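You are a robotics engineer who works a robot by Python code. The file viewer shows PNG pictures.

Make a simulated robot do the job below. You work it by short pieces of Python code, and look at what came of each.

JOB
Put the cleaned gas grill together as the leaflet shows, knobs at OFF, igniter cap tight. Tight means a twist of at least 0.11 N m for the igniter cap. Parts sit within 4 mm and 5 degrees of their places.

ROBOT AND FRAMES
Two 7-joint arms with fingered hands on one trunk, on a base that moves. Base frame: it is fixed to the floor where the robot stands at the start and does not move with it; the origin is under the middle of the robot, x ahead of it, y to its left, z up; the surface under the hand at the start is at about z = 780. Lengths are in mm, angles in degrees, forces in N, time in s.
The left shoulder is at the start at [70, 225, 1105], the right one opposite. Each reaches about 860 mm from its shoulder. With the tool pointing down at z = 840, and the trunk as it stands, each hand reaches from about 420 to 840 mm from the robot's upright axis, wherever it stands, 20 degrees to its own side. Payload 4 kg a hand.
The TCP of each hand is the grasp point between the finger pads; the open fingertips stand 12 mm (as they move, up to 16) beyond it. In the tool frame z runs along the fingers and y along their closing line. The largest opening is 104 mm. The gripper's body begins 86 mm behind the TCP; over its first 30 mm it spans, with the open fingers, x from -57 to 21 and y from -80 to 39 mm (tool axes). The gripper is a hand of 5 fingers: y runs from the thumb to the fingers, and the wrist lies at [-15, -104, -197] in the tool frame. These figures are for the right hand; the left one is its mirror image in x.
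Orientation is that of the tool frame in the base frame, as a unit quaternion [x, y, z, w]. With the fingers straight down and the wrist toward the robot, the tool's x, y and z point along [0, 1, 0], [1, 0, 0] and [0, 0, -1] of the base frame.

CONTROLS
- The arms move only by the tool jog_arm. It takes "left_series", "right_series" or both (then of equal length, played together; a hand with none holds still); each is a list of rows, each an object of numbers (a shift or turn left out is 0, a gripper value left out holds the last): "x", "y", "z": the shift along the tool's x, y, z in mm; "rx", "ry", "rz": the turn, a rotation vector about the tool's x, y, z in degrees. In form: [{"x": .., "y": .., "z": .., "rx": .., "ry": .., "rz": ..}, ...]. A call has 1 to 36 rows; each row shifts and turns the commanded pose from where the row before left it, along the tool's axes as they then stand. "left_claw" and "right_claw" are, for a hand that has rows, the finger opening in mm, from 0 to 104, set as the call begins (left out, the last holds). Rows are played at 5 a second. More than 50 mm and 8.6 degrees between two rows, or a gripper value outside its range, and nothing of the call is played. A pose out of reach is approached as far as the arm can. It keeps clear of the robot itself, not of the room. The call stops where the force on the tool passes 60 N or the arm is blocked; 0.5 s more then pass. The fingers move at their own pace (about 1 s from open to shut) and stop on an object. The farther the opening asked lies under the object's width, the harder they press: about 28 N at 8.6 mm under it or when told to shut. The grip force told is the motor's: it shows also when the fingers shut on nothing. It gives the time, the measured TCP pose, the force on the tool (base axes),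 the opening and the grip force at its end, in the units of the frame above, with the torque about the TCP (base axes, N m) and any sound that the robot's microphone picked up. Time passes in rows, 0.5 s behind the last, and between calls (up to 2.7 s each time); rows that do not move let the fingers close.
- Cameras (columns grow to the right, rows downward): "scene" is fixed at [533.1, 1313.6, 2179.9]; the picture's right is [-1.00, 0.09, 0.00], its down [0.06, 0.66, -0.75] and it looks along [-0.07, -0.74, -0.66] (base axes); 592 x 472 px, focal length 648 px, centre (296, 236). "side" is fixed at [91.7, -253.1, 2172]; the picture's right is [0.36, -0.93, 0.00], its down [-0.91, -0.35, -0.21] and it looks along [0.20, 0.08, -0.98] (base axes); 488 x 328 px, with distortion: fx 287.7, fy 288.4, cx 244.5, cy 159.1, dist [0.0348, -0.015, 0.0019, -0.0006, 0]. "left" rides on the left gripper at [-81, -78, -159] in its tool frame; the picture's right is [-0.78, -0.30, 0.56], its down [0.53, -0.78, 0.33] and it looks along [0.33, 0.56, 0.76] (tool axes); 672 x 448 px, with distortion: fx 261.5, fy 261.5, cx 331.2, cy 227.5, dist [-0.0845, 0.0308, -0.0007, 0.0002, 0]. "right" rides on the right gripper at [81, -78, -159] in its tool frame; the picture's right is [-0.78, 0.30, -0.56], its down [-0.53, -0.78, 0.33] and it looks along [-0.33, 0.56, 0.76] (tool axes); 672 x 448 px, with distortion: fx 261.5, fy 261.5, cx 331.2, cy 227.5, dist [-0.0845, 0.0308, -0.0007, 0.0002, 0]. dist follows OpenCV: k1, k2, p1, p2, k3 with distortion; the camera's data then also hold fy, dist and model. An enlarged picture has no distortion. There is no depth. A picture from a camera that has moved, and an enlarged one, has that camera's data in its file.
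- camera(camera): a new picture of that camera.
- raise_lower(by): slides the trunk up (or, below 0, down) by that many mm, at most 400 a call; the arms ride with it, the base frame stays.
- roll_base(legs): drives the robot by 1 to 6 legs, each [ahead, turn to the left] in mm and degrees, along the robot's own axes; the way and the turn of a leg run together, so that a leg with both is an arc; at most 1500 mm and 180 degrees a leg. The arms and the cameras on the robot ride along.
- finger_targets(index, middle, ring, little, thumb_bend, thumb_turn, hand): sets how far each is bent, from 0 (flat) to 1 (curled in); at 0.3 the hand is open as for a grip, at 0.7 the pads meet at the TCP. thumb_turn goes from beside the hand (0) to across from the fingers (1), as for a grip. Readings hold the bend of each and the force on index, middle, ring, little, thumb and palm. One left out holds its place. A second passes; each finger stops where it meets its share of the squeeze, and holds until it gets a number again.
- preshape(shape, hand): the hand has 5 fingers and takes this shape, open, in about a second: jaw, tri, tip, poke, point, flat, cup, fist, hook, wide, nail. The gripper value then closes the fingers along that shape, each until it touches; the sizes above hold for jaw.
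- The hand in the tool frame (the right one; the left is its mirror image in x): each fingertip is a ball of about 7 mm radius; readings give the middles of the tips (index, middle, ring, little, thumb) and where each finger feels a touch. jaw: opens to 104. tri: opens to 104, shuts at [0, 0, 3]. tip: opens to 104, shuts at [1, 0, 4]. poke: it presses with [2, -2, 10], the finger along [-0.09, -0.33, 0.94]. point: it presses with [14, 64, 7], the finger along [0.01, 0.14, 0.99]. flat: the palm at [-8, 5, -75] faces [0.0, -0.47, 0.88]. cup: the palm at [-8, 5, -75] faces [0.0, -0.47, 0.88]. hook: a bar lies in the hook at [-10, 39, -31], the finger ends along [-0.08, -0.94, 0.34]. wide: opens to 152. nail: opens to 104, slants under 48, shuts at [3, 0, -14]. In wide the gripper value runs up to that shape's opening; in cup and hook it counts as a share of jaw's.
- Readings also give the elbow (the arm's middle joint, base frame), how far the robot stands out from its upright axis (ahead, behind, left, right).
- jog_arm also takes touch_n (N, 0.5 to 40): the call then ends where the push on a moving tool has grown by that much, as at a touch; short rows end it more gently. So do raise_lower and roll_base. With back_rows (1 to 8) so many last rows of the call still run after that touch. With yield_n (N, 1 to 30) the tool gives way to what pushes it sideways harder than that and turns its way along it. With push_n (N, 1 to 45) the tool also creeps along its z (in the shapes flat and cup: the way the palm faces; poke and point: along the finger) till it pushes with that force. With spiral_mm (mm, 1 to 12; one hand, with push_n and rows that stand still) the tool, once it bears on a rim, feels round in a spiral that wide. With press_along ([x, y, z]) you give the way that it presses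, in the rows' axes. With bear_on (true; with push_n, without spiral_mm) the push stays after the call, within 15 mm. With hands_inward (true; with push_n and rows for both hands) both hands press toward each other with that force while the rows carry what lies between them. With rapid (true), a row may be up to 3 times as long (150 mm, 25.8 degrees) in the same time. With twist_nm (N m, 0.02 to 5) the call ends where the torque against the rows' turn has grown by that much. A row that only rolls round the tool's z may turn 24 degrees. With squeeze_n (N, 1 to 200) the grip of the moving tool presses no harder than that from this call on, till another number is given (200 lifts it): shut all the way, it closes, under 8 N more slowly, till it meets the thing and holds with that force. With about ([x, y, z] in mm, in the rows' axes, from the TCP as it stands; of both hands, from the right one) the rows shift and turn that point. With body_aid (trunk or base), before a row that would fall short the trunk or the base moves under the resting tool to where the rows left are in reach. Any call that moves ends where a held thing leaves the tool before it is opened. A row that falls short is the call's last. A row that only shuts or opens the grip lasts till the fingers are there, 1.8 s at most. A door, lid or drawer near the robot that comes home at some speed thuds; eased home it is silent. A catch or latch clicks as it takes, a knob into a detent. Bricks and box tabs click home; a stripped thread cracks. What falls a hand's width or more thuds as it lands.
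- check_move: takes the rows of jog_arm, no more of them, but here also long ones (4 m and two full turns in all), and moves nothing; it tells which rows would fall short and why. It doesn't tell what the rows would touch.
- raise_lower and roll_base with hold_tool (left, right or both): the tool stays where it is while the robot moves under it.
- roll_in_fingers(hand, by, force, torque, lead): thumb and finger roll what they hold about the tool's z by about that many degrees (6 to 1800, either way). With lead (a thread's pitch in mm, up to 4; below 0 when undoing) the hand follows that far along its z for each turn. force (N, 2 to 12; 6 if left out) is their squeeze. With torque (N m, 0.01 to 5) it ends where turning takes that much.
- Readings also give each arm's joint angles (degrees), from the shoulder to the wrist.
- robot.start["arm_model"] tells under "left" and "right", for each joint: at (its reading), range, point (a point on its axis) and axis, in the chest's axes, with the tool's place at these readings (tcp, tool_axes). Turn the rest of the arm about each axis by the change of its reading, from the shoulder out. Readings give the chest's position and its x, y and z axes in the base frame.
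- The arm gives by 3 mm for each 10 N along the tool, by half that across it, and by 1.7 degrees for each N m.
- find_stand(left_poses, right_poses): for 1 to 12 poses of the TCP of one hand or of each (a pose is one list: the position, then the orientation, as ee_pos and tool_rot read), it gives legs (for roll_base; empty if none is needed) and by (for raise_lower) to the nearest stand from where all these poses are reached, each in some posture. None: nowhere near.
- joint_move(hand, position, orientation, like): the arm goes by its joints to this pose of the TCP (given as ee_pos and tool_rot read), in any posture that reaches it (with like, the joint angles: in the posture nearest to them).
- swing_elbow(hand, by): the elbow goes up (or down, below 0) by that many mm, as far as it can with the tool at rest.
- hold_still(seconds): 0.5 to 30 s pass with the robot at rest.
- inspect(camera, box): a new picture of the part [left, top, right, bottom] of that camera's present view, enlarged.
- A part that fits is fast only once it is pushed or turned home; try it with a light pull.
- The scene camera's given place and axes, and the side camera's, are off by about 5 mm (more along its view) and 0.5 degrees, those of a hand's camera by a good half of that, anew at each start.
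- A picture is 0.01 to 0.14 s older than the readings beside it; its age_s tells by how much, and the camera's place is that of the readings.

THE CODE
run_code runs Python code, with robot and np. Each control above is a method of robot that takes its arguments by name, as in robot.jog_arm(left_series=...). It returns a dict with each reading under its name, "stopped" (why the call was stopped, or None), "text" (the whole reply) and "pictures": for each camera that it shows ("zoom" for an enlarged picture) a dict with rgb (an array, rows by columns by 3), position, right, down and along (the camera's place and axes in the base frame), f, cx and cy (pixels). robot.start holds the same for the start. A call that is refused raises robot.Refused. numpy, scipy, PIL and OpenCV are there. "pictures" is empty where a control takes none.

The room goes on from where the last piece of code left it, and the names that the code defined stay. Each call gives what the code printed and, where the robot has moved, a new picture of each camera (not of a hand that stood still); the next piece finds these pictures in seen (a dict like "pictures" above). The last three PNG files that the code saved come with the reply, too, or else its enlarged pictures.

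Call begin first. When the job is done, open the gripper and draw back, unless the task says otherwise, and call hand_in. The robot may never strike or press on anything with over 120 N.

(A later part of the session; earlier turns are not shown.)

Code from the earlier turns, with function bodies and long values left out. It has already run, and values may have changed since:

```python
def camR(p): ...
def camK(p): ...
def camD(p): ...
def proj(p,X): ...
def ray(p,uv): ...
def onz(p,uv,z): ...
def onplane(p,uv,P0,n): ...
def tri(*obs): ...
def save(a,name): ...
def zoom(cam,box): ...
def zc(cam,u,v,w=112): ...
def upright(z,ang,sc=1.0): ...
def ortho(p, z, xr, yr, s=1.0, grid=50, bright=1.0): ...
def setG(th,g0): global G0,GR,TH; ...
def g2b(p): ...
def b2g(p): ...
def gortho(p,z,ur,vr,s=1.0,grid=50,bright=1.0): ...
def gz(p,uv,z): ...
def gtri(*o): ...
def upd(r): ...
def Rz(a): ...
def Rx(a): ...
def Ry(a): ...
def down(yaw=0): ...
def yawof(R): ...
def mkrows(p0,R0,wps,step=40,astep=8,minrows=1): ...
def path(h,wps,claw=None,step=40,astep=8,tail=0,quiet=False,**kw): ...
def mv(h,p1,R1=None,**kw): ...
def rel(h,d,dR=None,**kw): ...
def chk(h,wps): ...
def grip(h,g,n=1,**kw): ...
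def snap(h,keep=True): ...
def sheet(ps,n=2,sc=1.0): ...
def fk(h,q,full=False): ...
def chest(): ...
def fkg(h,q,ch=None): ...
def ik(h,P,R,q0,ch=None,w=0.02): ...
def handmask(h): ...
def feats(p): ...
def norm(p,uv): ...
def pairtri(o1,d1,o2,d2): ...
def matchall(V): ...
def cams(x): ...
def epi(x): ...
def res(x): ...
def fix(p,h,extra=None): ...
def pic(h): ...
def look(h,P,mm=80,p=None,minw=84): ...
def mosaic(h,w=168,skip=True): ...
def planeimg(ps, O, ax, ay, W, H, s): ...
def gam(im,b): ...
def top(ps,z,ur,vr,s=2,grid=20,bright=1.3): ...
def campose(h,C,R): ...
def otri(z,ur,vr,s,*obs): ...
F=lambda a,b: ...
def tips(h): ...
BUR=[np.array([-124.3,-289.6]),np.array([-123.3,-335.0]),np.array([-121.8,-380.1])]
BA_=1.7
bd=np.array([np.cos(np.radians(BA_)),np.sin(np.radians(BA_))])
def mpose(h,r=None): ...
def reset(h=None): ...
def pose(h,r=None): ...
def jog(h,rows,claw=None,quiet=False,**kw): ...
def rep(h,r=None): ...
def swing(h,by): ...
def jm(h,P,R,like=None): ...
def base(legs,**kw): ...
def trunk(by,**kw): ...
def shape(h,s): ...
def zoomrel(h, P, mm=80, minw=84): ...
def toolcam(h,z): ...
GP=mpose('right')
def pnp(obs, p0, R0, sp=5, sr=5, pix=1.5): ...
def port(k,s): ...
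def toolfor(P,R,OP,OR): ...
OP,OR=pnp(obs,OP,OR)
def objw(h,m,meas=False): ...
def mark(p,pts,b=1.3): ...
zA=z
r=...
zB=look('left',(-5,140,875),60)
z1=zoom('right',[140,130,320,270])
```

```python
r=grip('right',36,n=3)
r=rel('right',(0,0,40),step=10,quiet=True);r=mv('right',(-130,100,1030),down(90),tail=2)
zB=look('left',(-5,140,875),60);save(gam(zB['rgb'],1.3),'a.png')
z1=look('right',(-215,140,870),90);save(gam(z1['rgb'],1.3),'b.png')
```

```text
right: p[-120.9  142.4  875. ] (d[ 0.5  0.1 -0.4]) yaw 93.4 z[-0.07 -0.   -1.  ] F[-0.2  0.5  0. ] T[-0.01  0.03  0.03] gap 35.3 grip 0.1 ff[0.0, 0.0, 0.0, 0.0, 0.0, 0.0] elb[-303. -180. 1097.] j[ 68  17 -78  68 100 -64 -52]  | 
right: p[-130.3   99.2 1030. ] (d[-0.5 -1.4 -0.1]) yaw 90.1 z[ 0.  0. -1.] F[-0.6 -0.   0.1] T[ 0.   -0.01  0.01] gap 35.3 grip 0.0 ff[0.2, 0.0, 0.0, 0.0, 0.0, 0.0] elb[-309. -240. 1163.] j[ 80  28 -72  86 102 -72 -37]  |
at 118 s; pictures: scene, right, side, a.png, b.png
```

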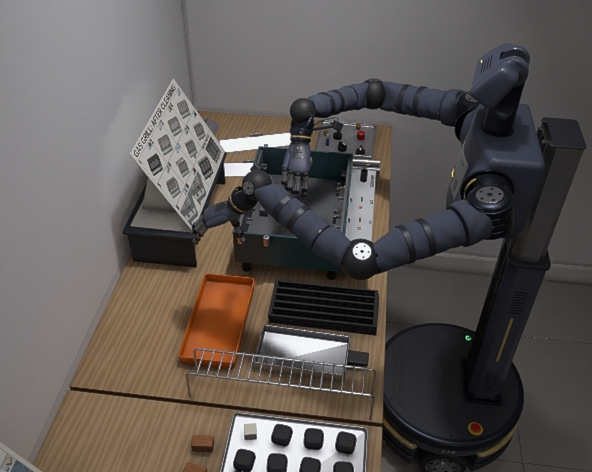

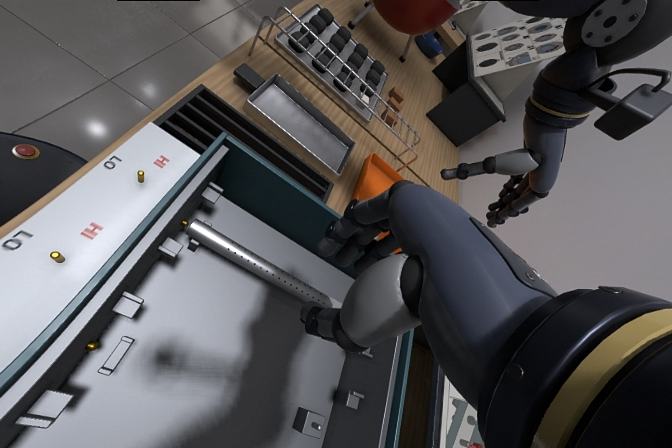

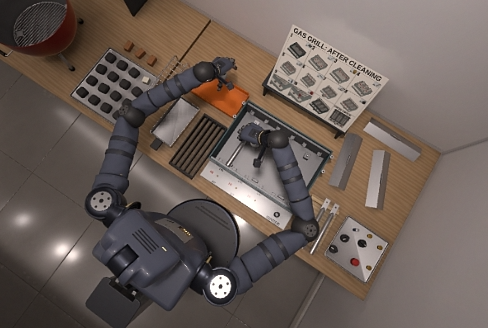

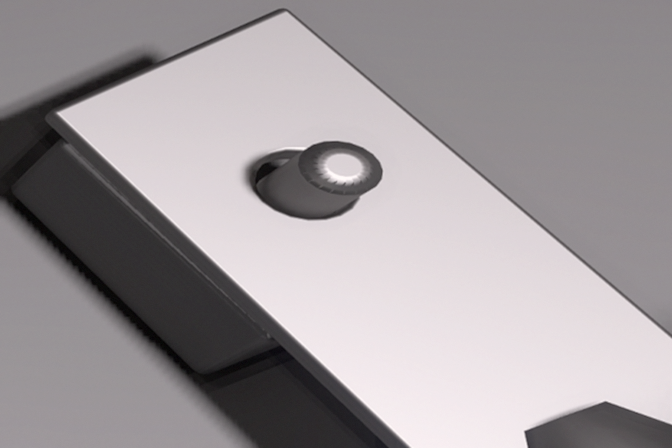

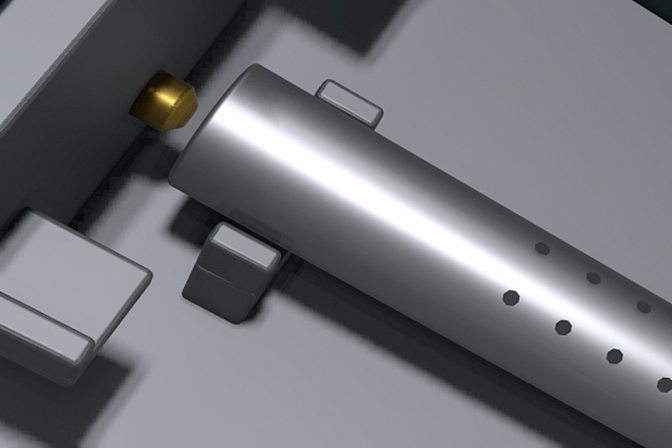

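```python
def pickburner(i,tilt=0):
    global GP
    g=BUR[i]-118*bd;R=Rx(tilt)@down(90+BA_)
    mv('right',(g[0],g[1],1030),R,claw=36,step=40,quiet=True)
    mv('right',(g[0],g[1],860),R,step=30,tail=2,quiet=True)
    mv('right',(g[0],g[1],845),R,step=30,tail=2,quiet=True)
    r=mv('right',(g[0],g[1],812),R,step=8,touch_n=6,tail=2)
    if r['stopped']: return False
    grip('right',0,n=2,squeeze_n=24);GP=pose('right')
    rel('right',(0,0,30),step=8,quiet=True);rel('right',(0,0,170),step=30,tail=2);return True
ok=pickburner(1)
if ok:
    r=mv('right',(-119,0,1012),down(93.5),step=35,tail=2)
    R=down(0);r=mv('left',campose('left',(-20,110,1190),R),R,tail=3,step=30)
    z2=zoom('right',[370,300,482,375]);z1=zoom('right',[160,150,340,290])
    save(gam(z2['rgb'],1.3),'a.png');save(z1['rgb'],'b.png')
```

```text
right: p[-241.1 -338.7  812.2] (d[ 0.4 -0.4  0.6]) yaw 91.7 z[ 0. -0. -1.] F[ 0.3  0.3 -0.4] T[-0.    0.01  0.  ] gap 35.3 grip 0.2 ff[0.0, 0.0, 0.0, 0.0, 0.5, 0.1] elb[-507. -409. 1128.] j[  48   71  -69   70  122  -75 -107]  | 
right: p[-241.  -338.8  812.8] (d[ 0.4 -0.4  1.9]) yaw 91.7 z[ 0. -0. -1.] F[0.2 0.6 4.5] T[0. 0. 0.] gap 13.0 grip 4.9 ff[6.5, 3.2, 1.4, 0.0, 10.8, 0.1] elb[-510. -409. 1129.] j[  48   71  -69   70  122  -76 -107]  | 
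right: p[-239.6 -339.   828.3] (d[0. 0. 0.]) yaw 91.7 z[ 0. -0. -1.] F[-0.1 -0.3  0.3] T[0.01 0.01 0.02] gap 0.1 grip 0.0 ff[0.0, 0.0, 0.1, 0.0, 0.0, 0.1] elb[-511. -411. 1135.] j[  49   73  -68   72  122  -76 -105] | STOP: stopped in row 4 (right hand): the held thing left the tool; the commanded pose is now the measured one | stopped in row 4 (right hand): the held thing left the tool; the commanded pose is now the measured one
right: p[-239.6 -338.9  997.7] (d[-0.   0.1 -0.5]) yaw 91.7 z[ 0.   -0.01 -1.  ] F[ 0.1 -0.4  0.2] T[0.01 0.   0.  ] gap 0.1 grip 24.0 ff[0.1, 0.0, 0.1, 0.0, 0.0, 0.0] elb[-530. -423. 1177.] j[ 62  79 -58  81 121 -94 -89]  | 
right: p[-118.6   -0.5 1012.7] (d[ 0.2 -0.2  0.3]) yaw 93.3 z[-0. -0. -1.] F[-0.8  0.7  0.4] T[-0.01 -0.02 -0.01] gap 0.1 grip 24.2 ff[0.1, 0.0, 0.0, 0.1, 0.0, 0.0] elb[-337. -288. 1145.] j[ 76  38 -66  83 106 -80 -51]  | 
left: p[  58.   190.3 1031.5] (d[ 0.  -0.8  0.5]) yaw -0.0 z[ 0.  0. -1.] F[-0.6 -0.1 -0.8] T[ 0.01 -0.01  0.02] gap 103.9 grip 0.1 ff[0.0, 0.1, 0.1, 0.0, 0.0, 0.0] elb[-277.  401. 1162.] j[ 81  13 -67  61  46 -76  44]  |
at 136 s; pictures: scene, right, left, side, a.png, b.png
```

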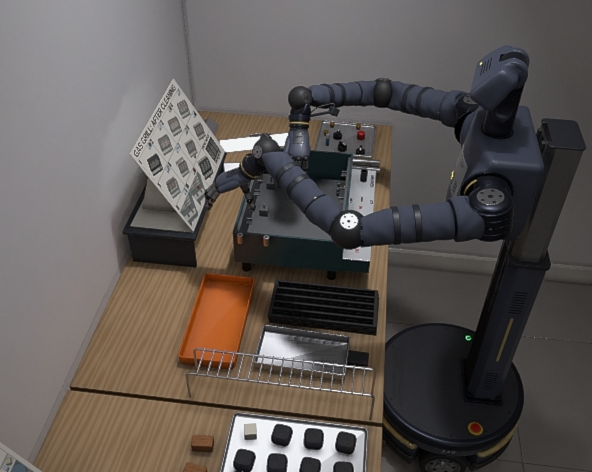

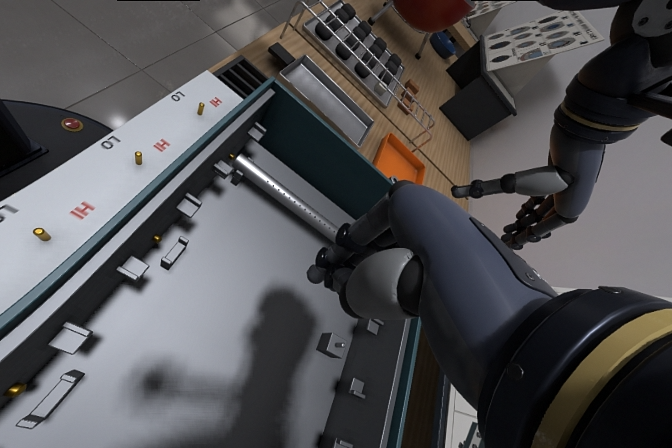

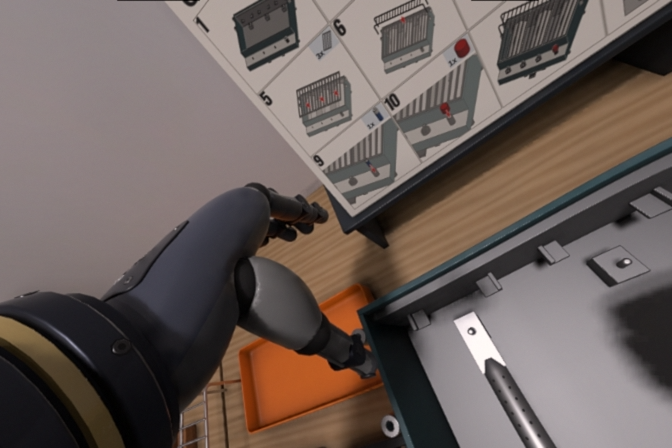

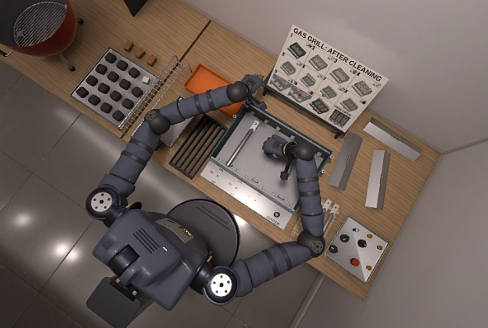

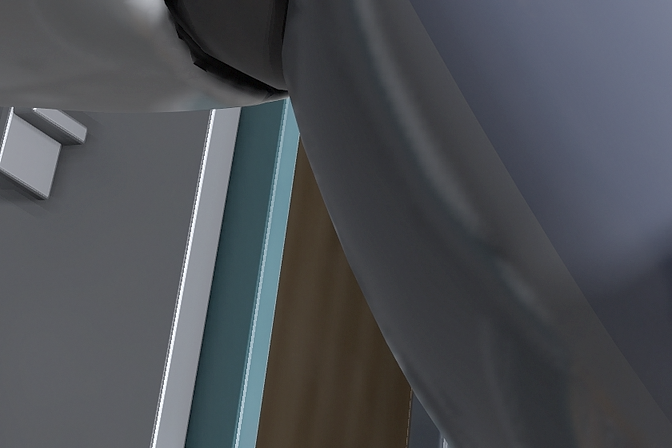

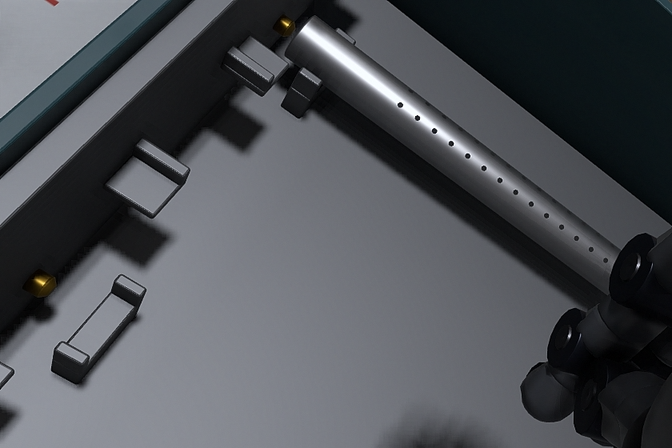

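```python
R=down(60);r=mv('right',campose('right',(-290,-400,1160),R),R,tail=3,claw=36)
MF=mosaic('right');save(top(MF,812,(-380,-80),(-440,-250),3,20),'a.png');print(b2g(MF[0]['position']))
```

```text
right: p[-180.5 -372.2 1001. ] (d[0.2 0.3 0. ]) yaw 60.3 z[-0.  0. -1.] F[-0.2  1.3  0.5] T[-0.    0.02  0.  ] gap 35.2 grip 0.0 ff[0.1, 0.1, 0.1, 0.0, 0.0, 0.0] elb[-525. -422. 1175.] j[ 64  78 -58  74 117 -80 -68]  | 
[-285.16 -397.   1162.05]
at 138 s; pictures: scene, right, side, a.png
```

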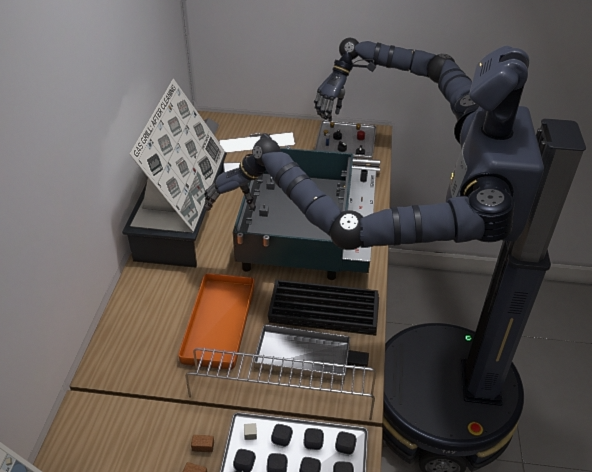

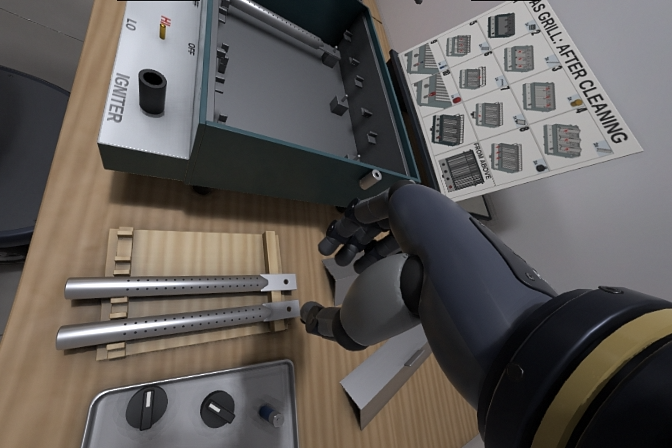

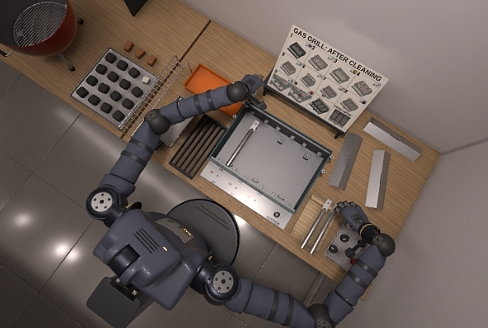

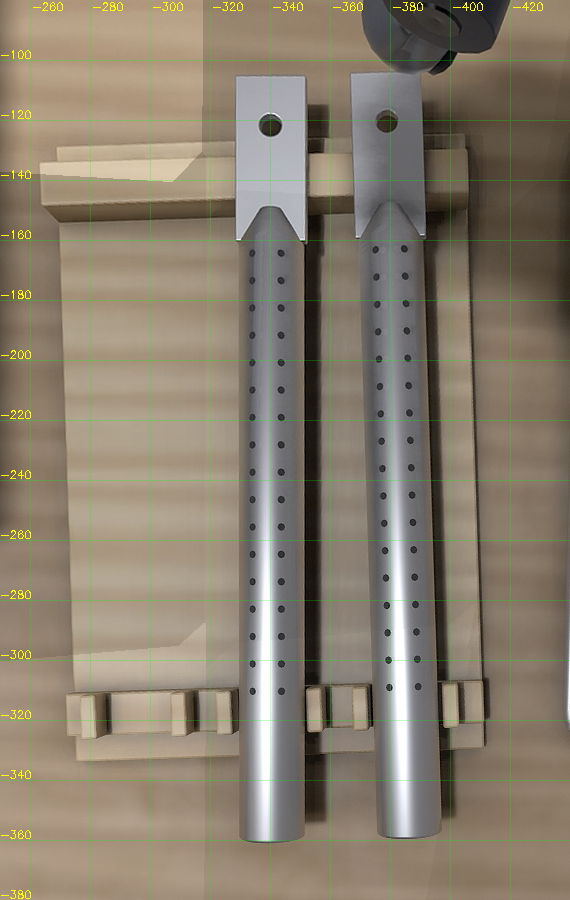

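```python
BUR[1]=np.array([-121.8,-340.0]);BUR[2]=np.array([-120.6,-379.3])
def pickburner(i,ang,tilt=0,op=29,zg=807):
    global GP
    bd=np.array([np.cos(np.radians(ang)),np.sin(np.radians(ang))])
    g=BUR[i]-118*bd;R=Rx(tilt)@down(90+ang)
    mv('right',(g[0],g[1],900),R,claw=op,step=30,tail=2,quiet=True)
    mv('right',(g[0],g[1],860),R,step=30,tail=2,quiet=True)
    mv('right',(g[0],g[1],840),R,step=30,tail=2,quiet=True)
    r=mv('right',(g[0],g[1],zg),R,step=8,touch_n=6,tail=2)
    if r['stopped']: return False
    r=grip('right',0,n=3,squeeze_n=20);GP=pose('right')
    if r['right_finger_gap']<16: return False
    r=rel('right',(0,0,30),step=8,quiet=True)
    if r['stopped']: return False
    r=rel('right',(0,0,175),step=30,tail=2);return not r['stopped']
ok=pickburner(1,0.2);print(ok)
if ok:
    r=mv('right',(-119,0,1012),down(93.5),step=35,tail=2)
    z2=zoom('right',[370,300,482,375]);z1=zoom('right',[160,150,340,290])
    save(gam(z2['rgb'],1.3),'a.png');save(z1['rgb'],'b.png')
```

```text
right: p[-239.9 -340.4  806.5] (d[-0.4 -0.  -1.4]) yaw 90.2 z[-0. -0. -1.] F[-0.2  0.3  0.5] T[ 0.01 -0.01  0.05] gap 30.4 grip 0.2 ff[0.0, 0.0, 0.0, 0.0, 0.5, 0.1] elb[-511. -407. 1123.] j[  44   70  -64   69  121  -75 -106]  | 
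right: p[-240.1 -340.5  806.7] (d[-0.6 -0.3  0.8]) yaw 90.2 z[-0. -0. -1.] F[ 0.3 -1.1 -0.4] T[-0.01 -0.02  0.06] gap 17.9 grip 20.0 ff[8.6, 5.2, 2.4, 0.2, 17.1, 0.0] elb[-511. -407. 1123.] j[  44   70  -64   69  121  -75 -106]  | 
right: p[-239.7 -339.4 1012.5] (d[0.2 1.8 1. ]) yaw 90.0 z[-0. -0. -1.] F[-0.9  0.5 -1.4] T[-0.    0.01  0.  ] gap 15.9 grip 19.8 ff[9.8, 5.1, 2.5, 0.0, 17.3, 0.1] elb[-534. -424. 1184.] j[ 65  80 -59  82 122 -94 -86]  | 
True
right: p[-119.5   -0.8 1011.5] (d[-0.3 -0.4 -0.3]) yaw 93.4 z[ 0.  0. -1.] F[-0.4 -0.2 -1.3] T[ 0.   -0.02  0.04] gap 15.6 grip 20.7 ff[9.6, 5.1, 2.3, 0.0, 17.1, 0.0] elb[-336. -287. 1138.] j[ 75  37 -65  83 105 -80 -51]  |
at 151 s; pictures: scene, right, side, a.png, b.png
```

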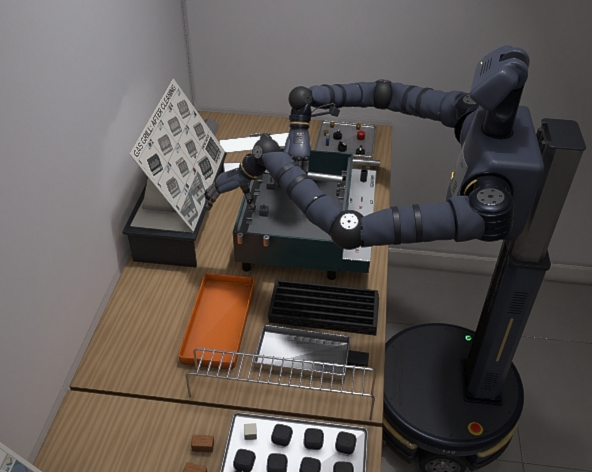

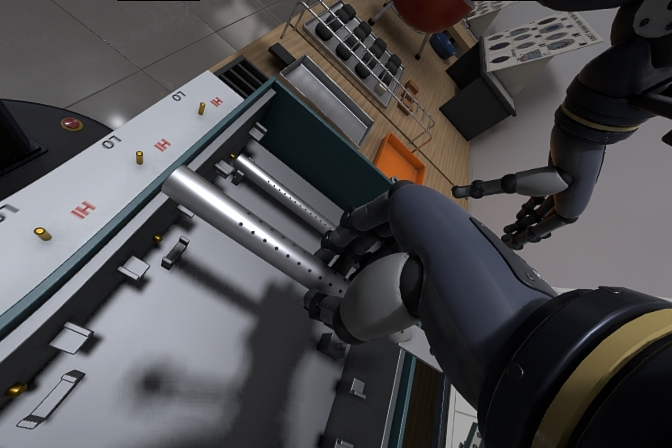

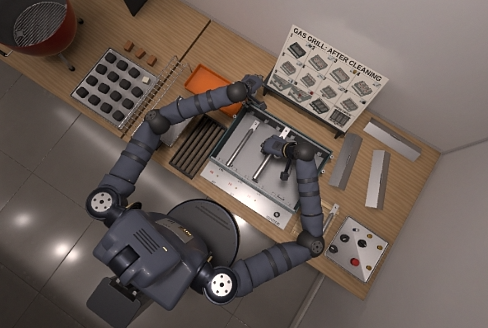

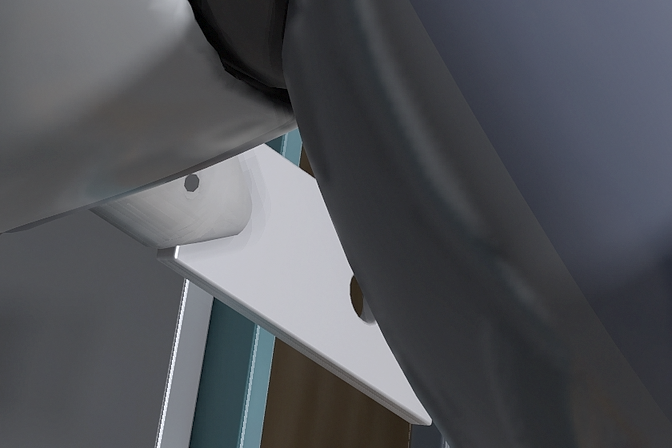

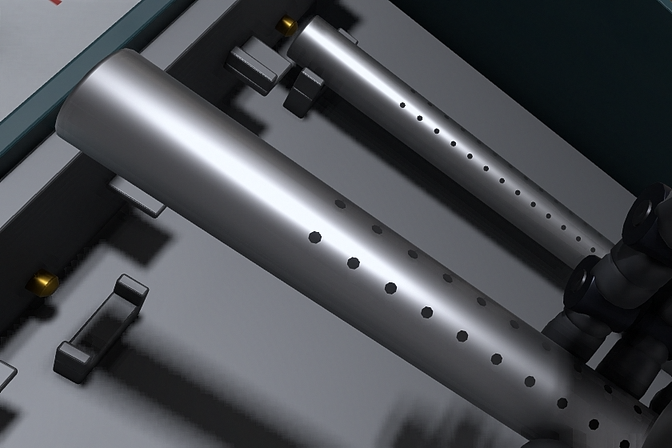

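```python
t1=toolcam('right',z1);t2=toolcam('right',z2)
obs=[(t2,port(0,-1),(192,183)),(t2,(16.3,-11.4,0),(430,421)),(t2,(0,0,0),(366,296)),(t1,port(16,-1),(315,237)),(t1,port(15,-1),(353,263)),(t1,port(14,-1),(391,288)),(t1,port(13,-1),(427,312)),(t1,port(11,-1),(496,359)),(t1,port(9,-1),(562,403)),(t1,port(16,1),(340,204)),(t1,port(15,1),(377,229)),(t1,port(13,1),(447,278))]
OP,OR=pnp(obs,OP,OR);print(OP)
P,R=toolfor((-0.3,0,871),np.eye(3),OP,OR);print(P,yawof(R),R[:,2])
r=mv('right',P+[0,0,50],R,step=15,tail=1,quiet=True)
r=mv('right',P+[0,0,20],R,step=8,touch_n=5,tail=2)
print('hole',objw('right',(0,0,0)),'end',objw('right',(-236,0,-1)))
zB=look('left',(-5,0,884),60);save(gam(zB['rgb'],1.3),'a.png')
z1=zoom('right',[140,130,320,270]);save(gam(z1['rgb'],1.3),'b.png')
```

```text
pnp shift [ 2.76 -3.49 -8.2  -0.38 -2.42  0.99] rms px 0.44 sd [0.16 0.15 0.23 1.23 0.28 0.13]
[-116.28  -10.8    -6.9 ]
[-117.25    1.89  868.72] 94.36685516068518 [-0.04 -0.   -1.  ]
right: p[-117.3    2.5  889. ] (d[-0.   1.3  0.6]) yaw 94.4 z[-0.04 -0.   -1.  ] F[ 0.   0.3 -1.7] T[ 0.02 -0.01  0.01] gap 15.7 grip 19.8 ff[9.4, 5.0, 2.8, 0.0, 17.2, 0.0] elb[-344. -273. 1092.] j[ 65  34 -69  76 102 -73 -61]  | 
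hole [ -0.31   0.62 891.12] end [-236.31    0.64  890.45]
at 154 s; pictures: scene, right, side, a.png, b.png
```

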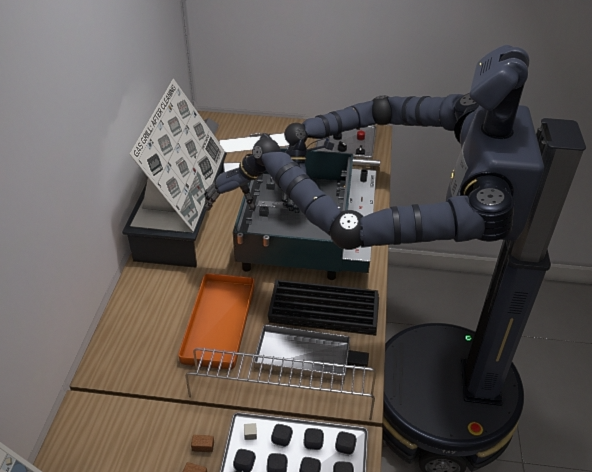

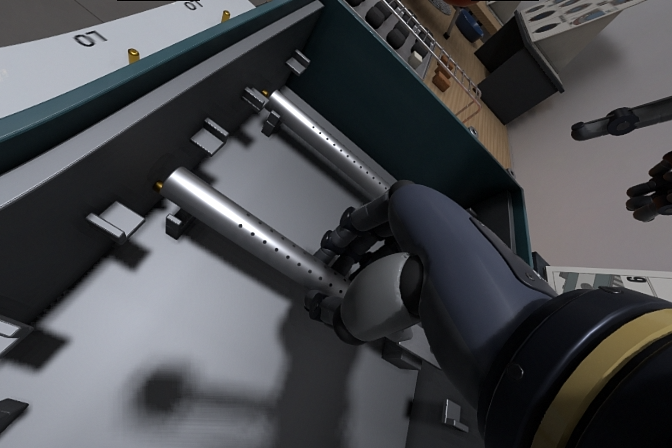

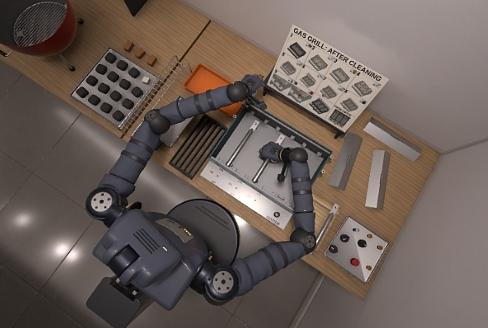

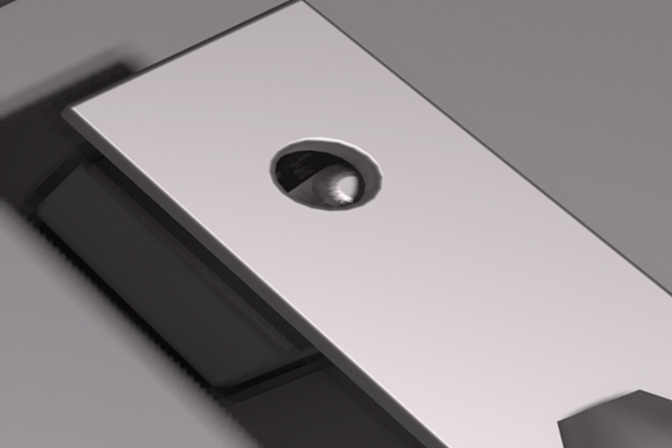

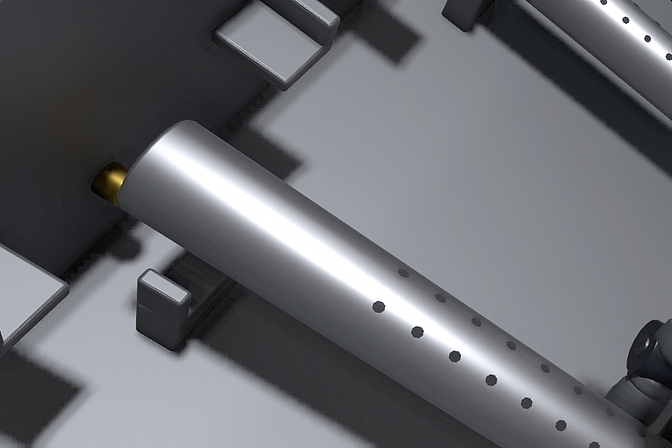

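```python
h=gz(zB,(326,174),891);p=gz(zB,(346,188),885);print(h,p,p-h)
w1=fix(z1,'right');print('ear',gz(w1,(164,286),873.5),'end (measured pose)',objw('right',(-220,0,-1),1))
d=(p-h);ear=gz(w1,(164,286),873.5)[1]+13.8-objw('right',(-220,0,-1),1)[1];print(ear)
ang=np.degrees((d[1]-ear)/220)
r=rel('right',(d[0],(d[1]+ear)/2,0),Rz(ang),tail=1)
r=rel('right',(0,0,-25),step=2.5,touch_n=7,tail=1)
print('hole',objw('right',(0,0,0)),'end',objw('right',(-236,0,-1)))
zB=look('left',(-5,0,875),60);save(gam(zB['rgb'],1.3),'a.png')
z1=zoom('right',[140,130,320,270]);save(gam(z1['rgb'],1.3),'b.png')
```

```text
[  2.3    4.43 891.  ] [  0.74   2.05 885.  ] [-1.56 -2.38 -6.  ]
ear [-224.09  -13.6   873.5 ] end (measured pose) [-220.32    1.99  891.32]
-1.7876256545175564
right: p[-118.8    0.7  889. ] (d[-0.1  0.7  0.1]) yaw 94.2 z[-0.04 -0.   -1.  ] F[ 0.2  0.6 -1.5] T[-0.01  0.02  0.  ] gap 15.7 grip 19.8 ff[9.4, 5.1, 2.7, 0.0, 17.3, 0.0] elb[-346. -275. 1092.] j[ 65  35 -69  76 102 -73 -61]  | 
right: p[-119.3    0.1  871.5] (d[0. 0. 0.]) yaw 94.3 z[-0.04 -0.   -1.  ] F[0.5 0.7 0.3] T[ 0.05 -0.02  0.01] gap 16.0 grip 20.2 ff[10.7, 5.9, 2.0, 0.0, 17.9, 0.0] elb[-349. -272. 1083.] j[ 63  34 -69  75 101 -72 -63] | STOP: stopped in row 11 (right hand): the force on the tool changed by as much as was asked; the commanded pose now lies on the row's line, as far along as the tool got | stopped in row 11 (right hand): the force on the tool changed by as much as was asked; the commanded pose now lies on the row's line, as far along as the tool got
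hole [ -2.39  -1.81 873.47] end [-238.39   -1.72  873.08]
at 157 s; pictures: scene, right, side, a.png, b.png
```

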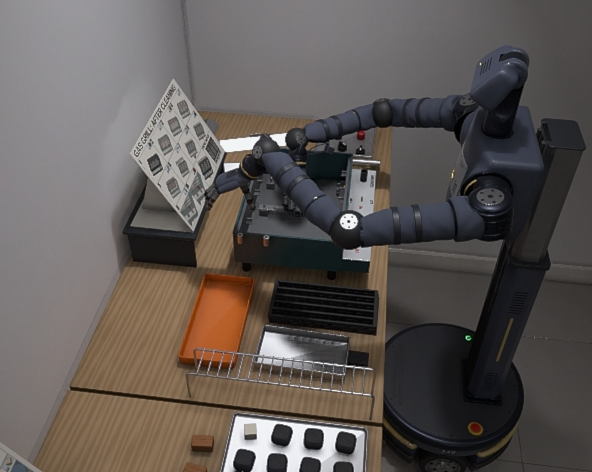

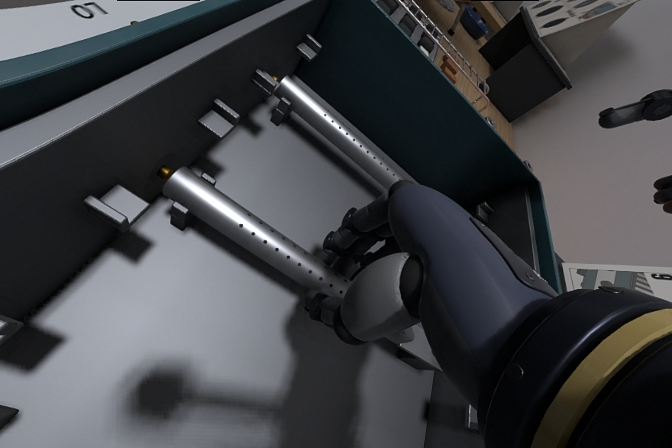

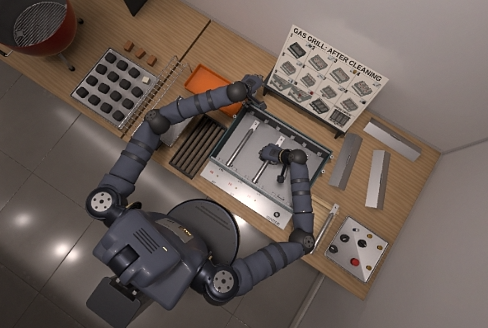

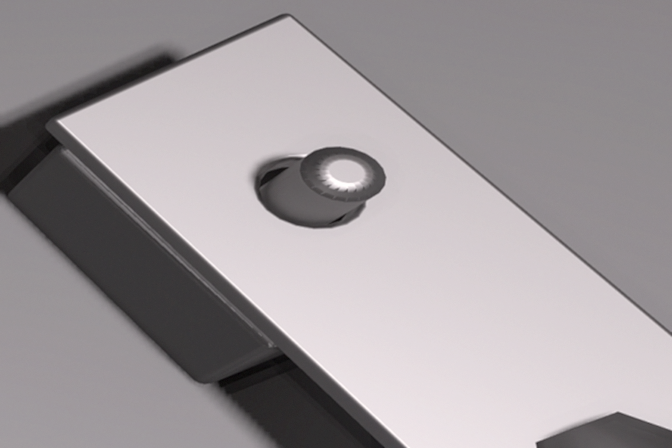

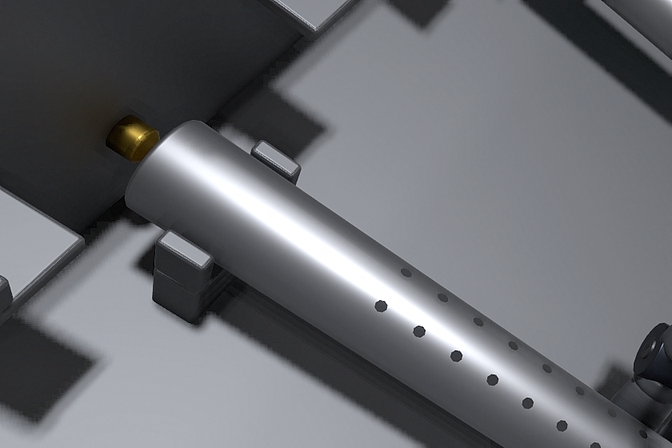

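```python
r=grip('right',36,n=3,quiet=True)
r=rel('right',(0,0,40),step=10,quiet=True);r=mv('right',(-130,-20,1030),down(90),quiet=True)
r=mv('right',(-240,-382,1020),down(90),quiet=True)
ok=pickburner(2,1.7,tilt=-8,op=34);print(ok)
if ok:
    r=mv('right',(-119,-140,1012),Rx(-8)@down(94),step=35,tail=2)
    R=down(0);r=mv('left',campose('left',(-25,-10,1200),R),R,tail=3,step=30)
    z2=zoom('right',[370,300,482,375]);z1=zoom('right',[160,150,340,290])
    save(gam(z2['rgb'],1.3),'a.png');save(z1['rgb'],'b.png')
```

```text
right: p[-238.8 -382.6  806.9] (d[-0.9  0.6 -0.3]) yaw 91.7 z[-0.   -0.14 -0.99] F[-0.1  0.7 -0.3] T[ 0.02 -0.01 -0.02] gap 34.5 grip 0.1 ff[0.0, 0.1, 0.1, 0.1, 0.0, 0.1] elb[-507. -408. 1127.] j[  46   71  -64   67  113  -77 -106]  | 
right: p[-239.  -382.6  806.9] (d[-0.9  0.1 -0.2]) yaw 91.7 z[-0.   -0.14 -0.99] F[ 0.2 -1.2  0.2] T[0.02 0.06 0.08] gap 16.5 grip 20.2 ff[9.3, 4.9, 3.2, 0.0, 18.1, 0.1] elb[-507. -408. 1127.] j[  46   71  -64   67  113  -77 -106]  | 
right: p[-238.9 -382.9 1011.8] (d[ 0.4 -0.3 -0.6]) yaw 91.6 z[-0.   -0.14 -0.99] F[-0.6  0.5 -0.8] T[ 0.01  0.   -0.01] gap 15.6 grip 20.3 ff[10.1, 5.8, 2.9, 0.0, 18.6, 0.0] elb[-526. -421. 1180.] j[  64   78  -55   78  112 -100  -90]  | 
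True
right: p[-119.2 -140.2 1013.4] (d[-0.2 -0.1  1.1]) yaw 93.8 z[-0.   -0.14 -0.99] F[-0.8 -0.2 -2. ] T[ 0.03 -0.    0.04] gap 15.6 grip 20.4 ff[10.0, 5.8, 3.0, 0.1, 18.7, 0.0] elb[-377. -333. 1154.] j[ 75  47 -62  79 103 -92 -62]  | 
left: p[  53.9   70.9 1040. ] (d[ 1.4 -0.1 -1.6]) yaw -0.0 z[ 0.  0. -1.] F[-0.3 -0.4  0.4] T[ 0.   -0.01  0.  ] gap 103.9 grip 0.1 ff[0.0, 0.0, 0.0, 0.0, 0.0, 0.0] elb[-274.  299. 1193.] j[ 88  -5 -75  43  50 -73  49]  |
at 177 s; pictures: scene, right, left, side, a.png, b.png
```

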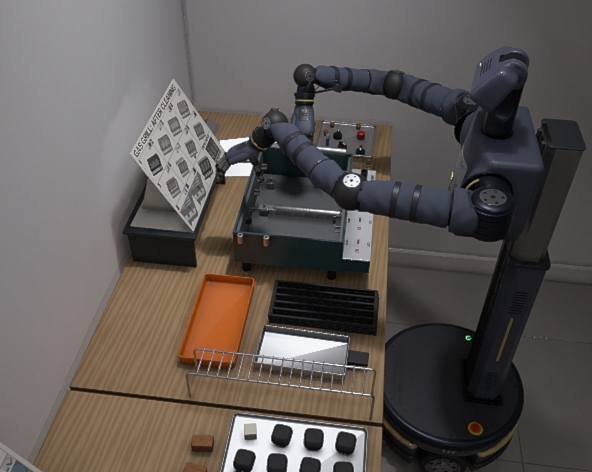

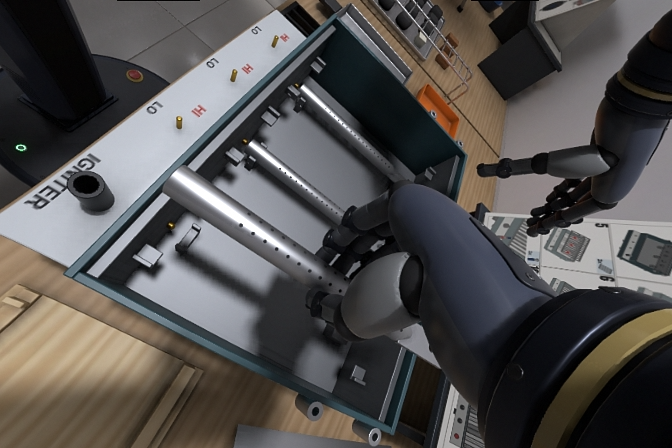

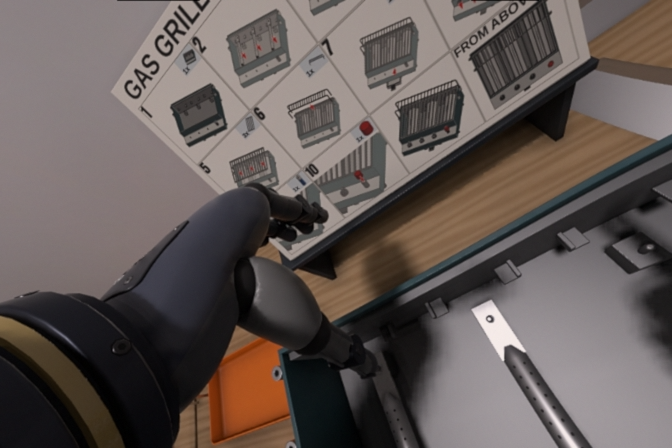

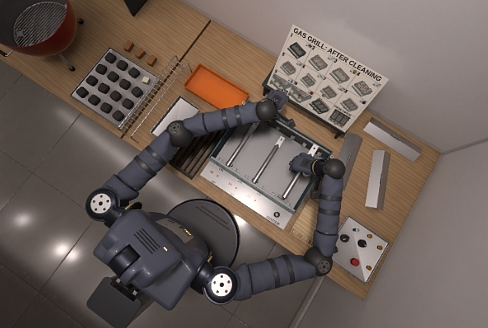

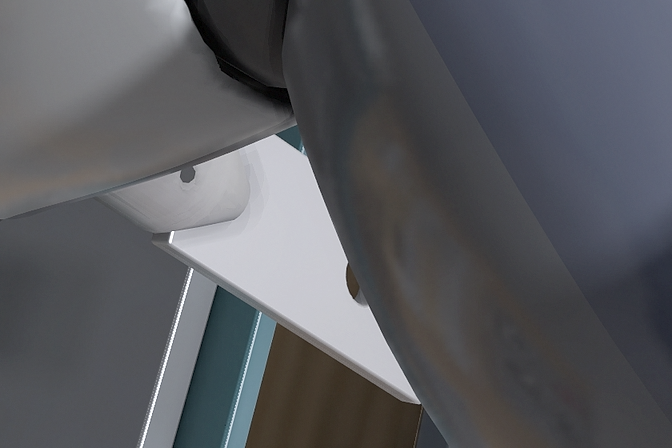

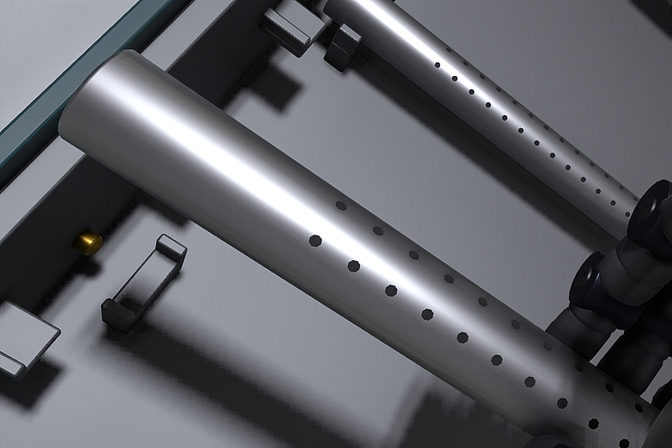

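```python
t1=toolcam('right',z1);t2=toolcam('right',z2)
obs=[(t2,port(0,-1),(188,174)),(t2,(16.3,-11.4,0),(421,403)),(t2,(0,0,0),(362,280)),(t2,(-38,-11.4,0),(168,243)),(t1,port(16,-1),(315,241)),(t1,port(15,-1),(354,266)),(t1,port(14,-1),(391,290)),(t1,port(13,-1),(428,315)),(t1,port(11,-1),(497,360)),(t1,port(9,-1),(562,403)),(t1,port(16,1),(341,206)),(t1,port(15,1),(378,230)),(t1,port(13,1),(449,279))]
OP,OR=pnp(obs,OP,Rx(8)@OR,sr=8);print(OP)
P,R=toolfor((-1.2,-140.5,871),np.eye(3),OP,OR);print(P,yawof(R),R[:,2])
r=mv('right',P+[0,0,50],R,step=12,touch_n=6,tail=1)
if not r['stopped']:
    r=mv('right',P+[0,0,20],R,step=8,touch_n=6,tail=2)
print('hole',objw('right',(0,0,0)),'end',objw('right',(-236,0,-1)))
zB=look('left',(-5,-140,884),60);save(gam(zB['rgb'],1.3),'a.png')
z1=zoom('right',[140,130,320,270]);save(gam(z1['rgb'],1.3),'b.png')
```

```text
pnp shift [ -0.61   2.44   1.44 -11.43   0.09  -0.75] rms px 0.46 sd [0.16 0.13 0.23 1.11 0.25 0.1 ]
[-116.89   -8.35   -5.46]
[-118.5  -139.88  869.57] 93.74537784416881 [-0.03 -0.06 -1.  ]
right: p[-118.3 -139.4  919.3] (d[ 0.2  0.7 -0.5]) yaw 93.7 z[-0.03 -0.06 -1.  ] F[-0.1 -0.  -0.7] T[-0.01 -0.01  0.01] gap 16.0 grip 20.1 ff[9.7, 6.2, 2.6, 0.0, 18.4, 0.1] elb[-385. -331. 1110.] j[ 65  47 -62  74 104 -84 -72]  | 
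right: p[-118.  -139.9  889. ] (d[ 1.2 -0.1 -1.3]) yaw 93.7 z[-0.03 -0.06 -1.  ] F[ 0.   0.  -1.4] T[-0.04 -0.04  0.01] gap 16.1 grip 19.8 ff[9.5, 6.3, 2.4, 0.0, 18.3, 0.0] elb[-383. -325. 1100.] j[ 62  46 -63  72 102 -82 -74]  | 
hole [  -0.67 -140.57  890.52] end [-236.67 -140.55  889.33]
at 184 s; pictures: scene, right, side, a.png, b.png
```

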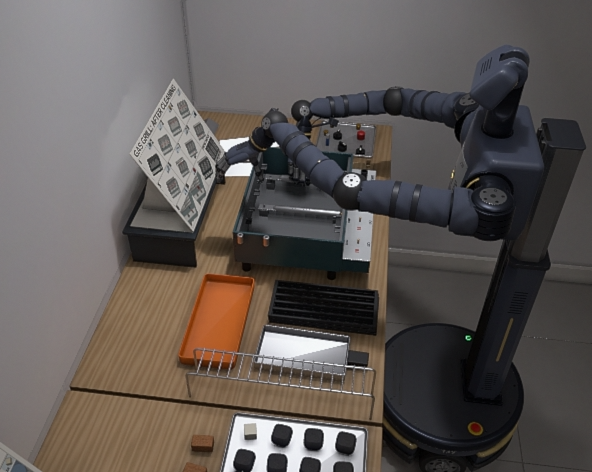

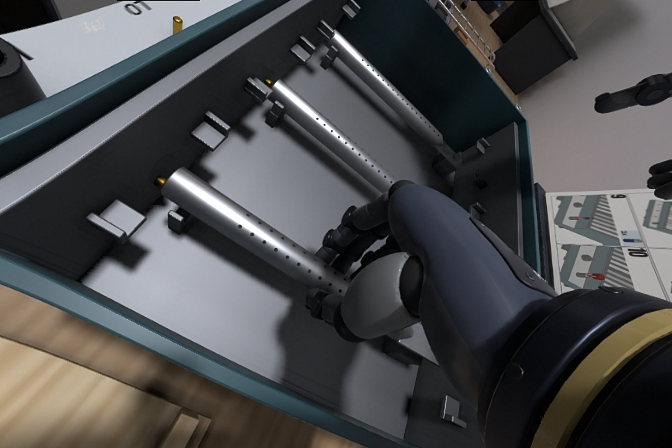

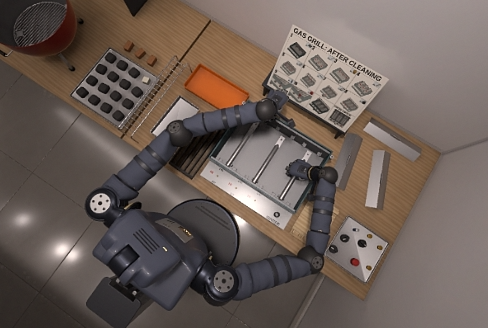

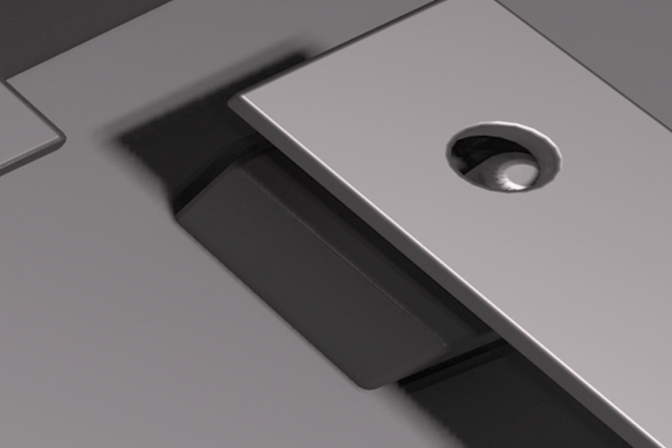

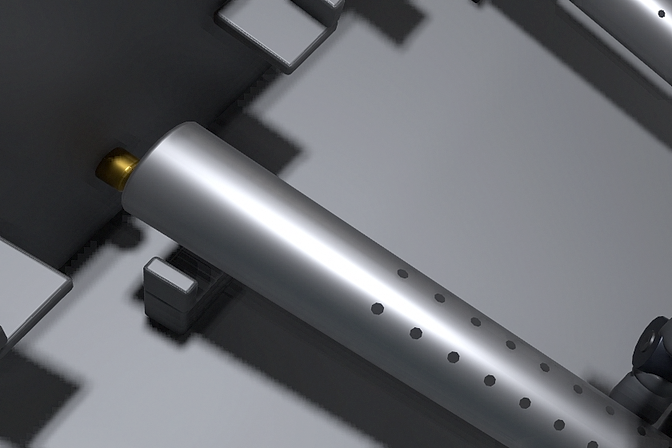

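```python
h=gz(zB,(504,157),889.5);p=gz(zB,(519,176),885);print(h,p,p-h)
w1=fix(z1,'right');print('ear',gz(w1,(170,275),873.5),'end (measured pose)',objw('right',(-220,0,-1),1))
d=(p-h);ear=gz(w1,(170,275),873.5)[1]+13.8-objw('right',(-220,0,-1),1)[1];print(ear)
ang=np.degrees((d[1]-ear)/220)
r=rel('right',(d[0],(d[1]+ear)/2,0),Rz(ang),tail=1)
r=rel('right',(0,0,-24),step=2.5,touch_n=7,tail=1)
print('hole',objw('right',(0,0,0)),'end',objw('right',(-236,0,-1)))
zB=look('left',(-5,-140,875),60);save(gam(zB['rgb'],1.3),'a.png')
z1=zoom('right',[140,130,320,270]);save(gam(z1['rgb'],1.3),'b.png')
```

```text
[   3.55 -139.21  889.5 ] [   1.65 -140.56  885.  ] [-1.9  -1.35 -4.5 ]
ear [-225.13 -154.7   873.5 ] end (measured pose) [-219.47 -140.66  887.86]
-0.24112534103727512
right: p[-120.1 -141.2  888.9] (d[-0.6 -1.3 -0.4]) yaw 93.5 z[-0.03 -0.06 -1.  ] F[ 0.4  0.6 -1. ] T[-0.01 -0.01  0.03] gap 16.1 grip 20.4 ff[9.6, 6.3, 2.4, 0.0, 18.1, 0.0] elb[-386. -327. 1097.] j[ 62  46 -62  72 103 -82 -74]  | 
right: p[-119.2 -142.3  872. ] (d[0. 0. 0.]) yaw 93.6 z[-0.03 -0.06 -1.  ] F[-1.5  0.3  1.1] T[-0.05 -0.02  0.03] gap 16.7 grip 20.4 ff[10.4, 6.4, 2.0, 0.0, 18.5, 0.1] elb[-387. -321. 1093.] j[ 60  45 -62  71 102 -81 -76] | STOP: stopped in row 10 (right hand): the force on the tool changed by as much as was asked; the commanded pose now lies on the row's line, as far along as the tool got | stopped in row 10 (right hand): the force on the tool changed by as much as was asked; the commanded pose now lies on the row's line, as far along as the tool got
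hole [  -1.85 -143.21  873.54] end [-237.85 -142.67  872.32]
at 187 s; pictures: scene, right, side, a.png, b.png
```

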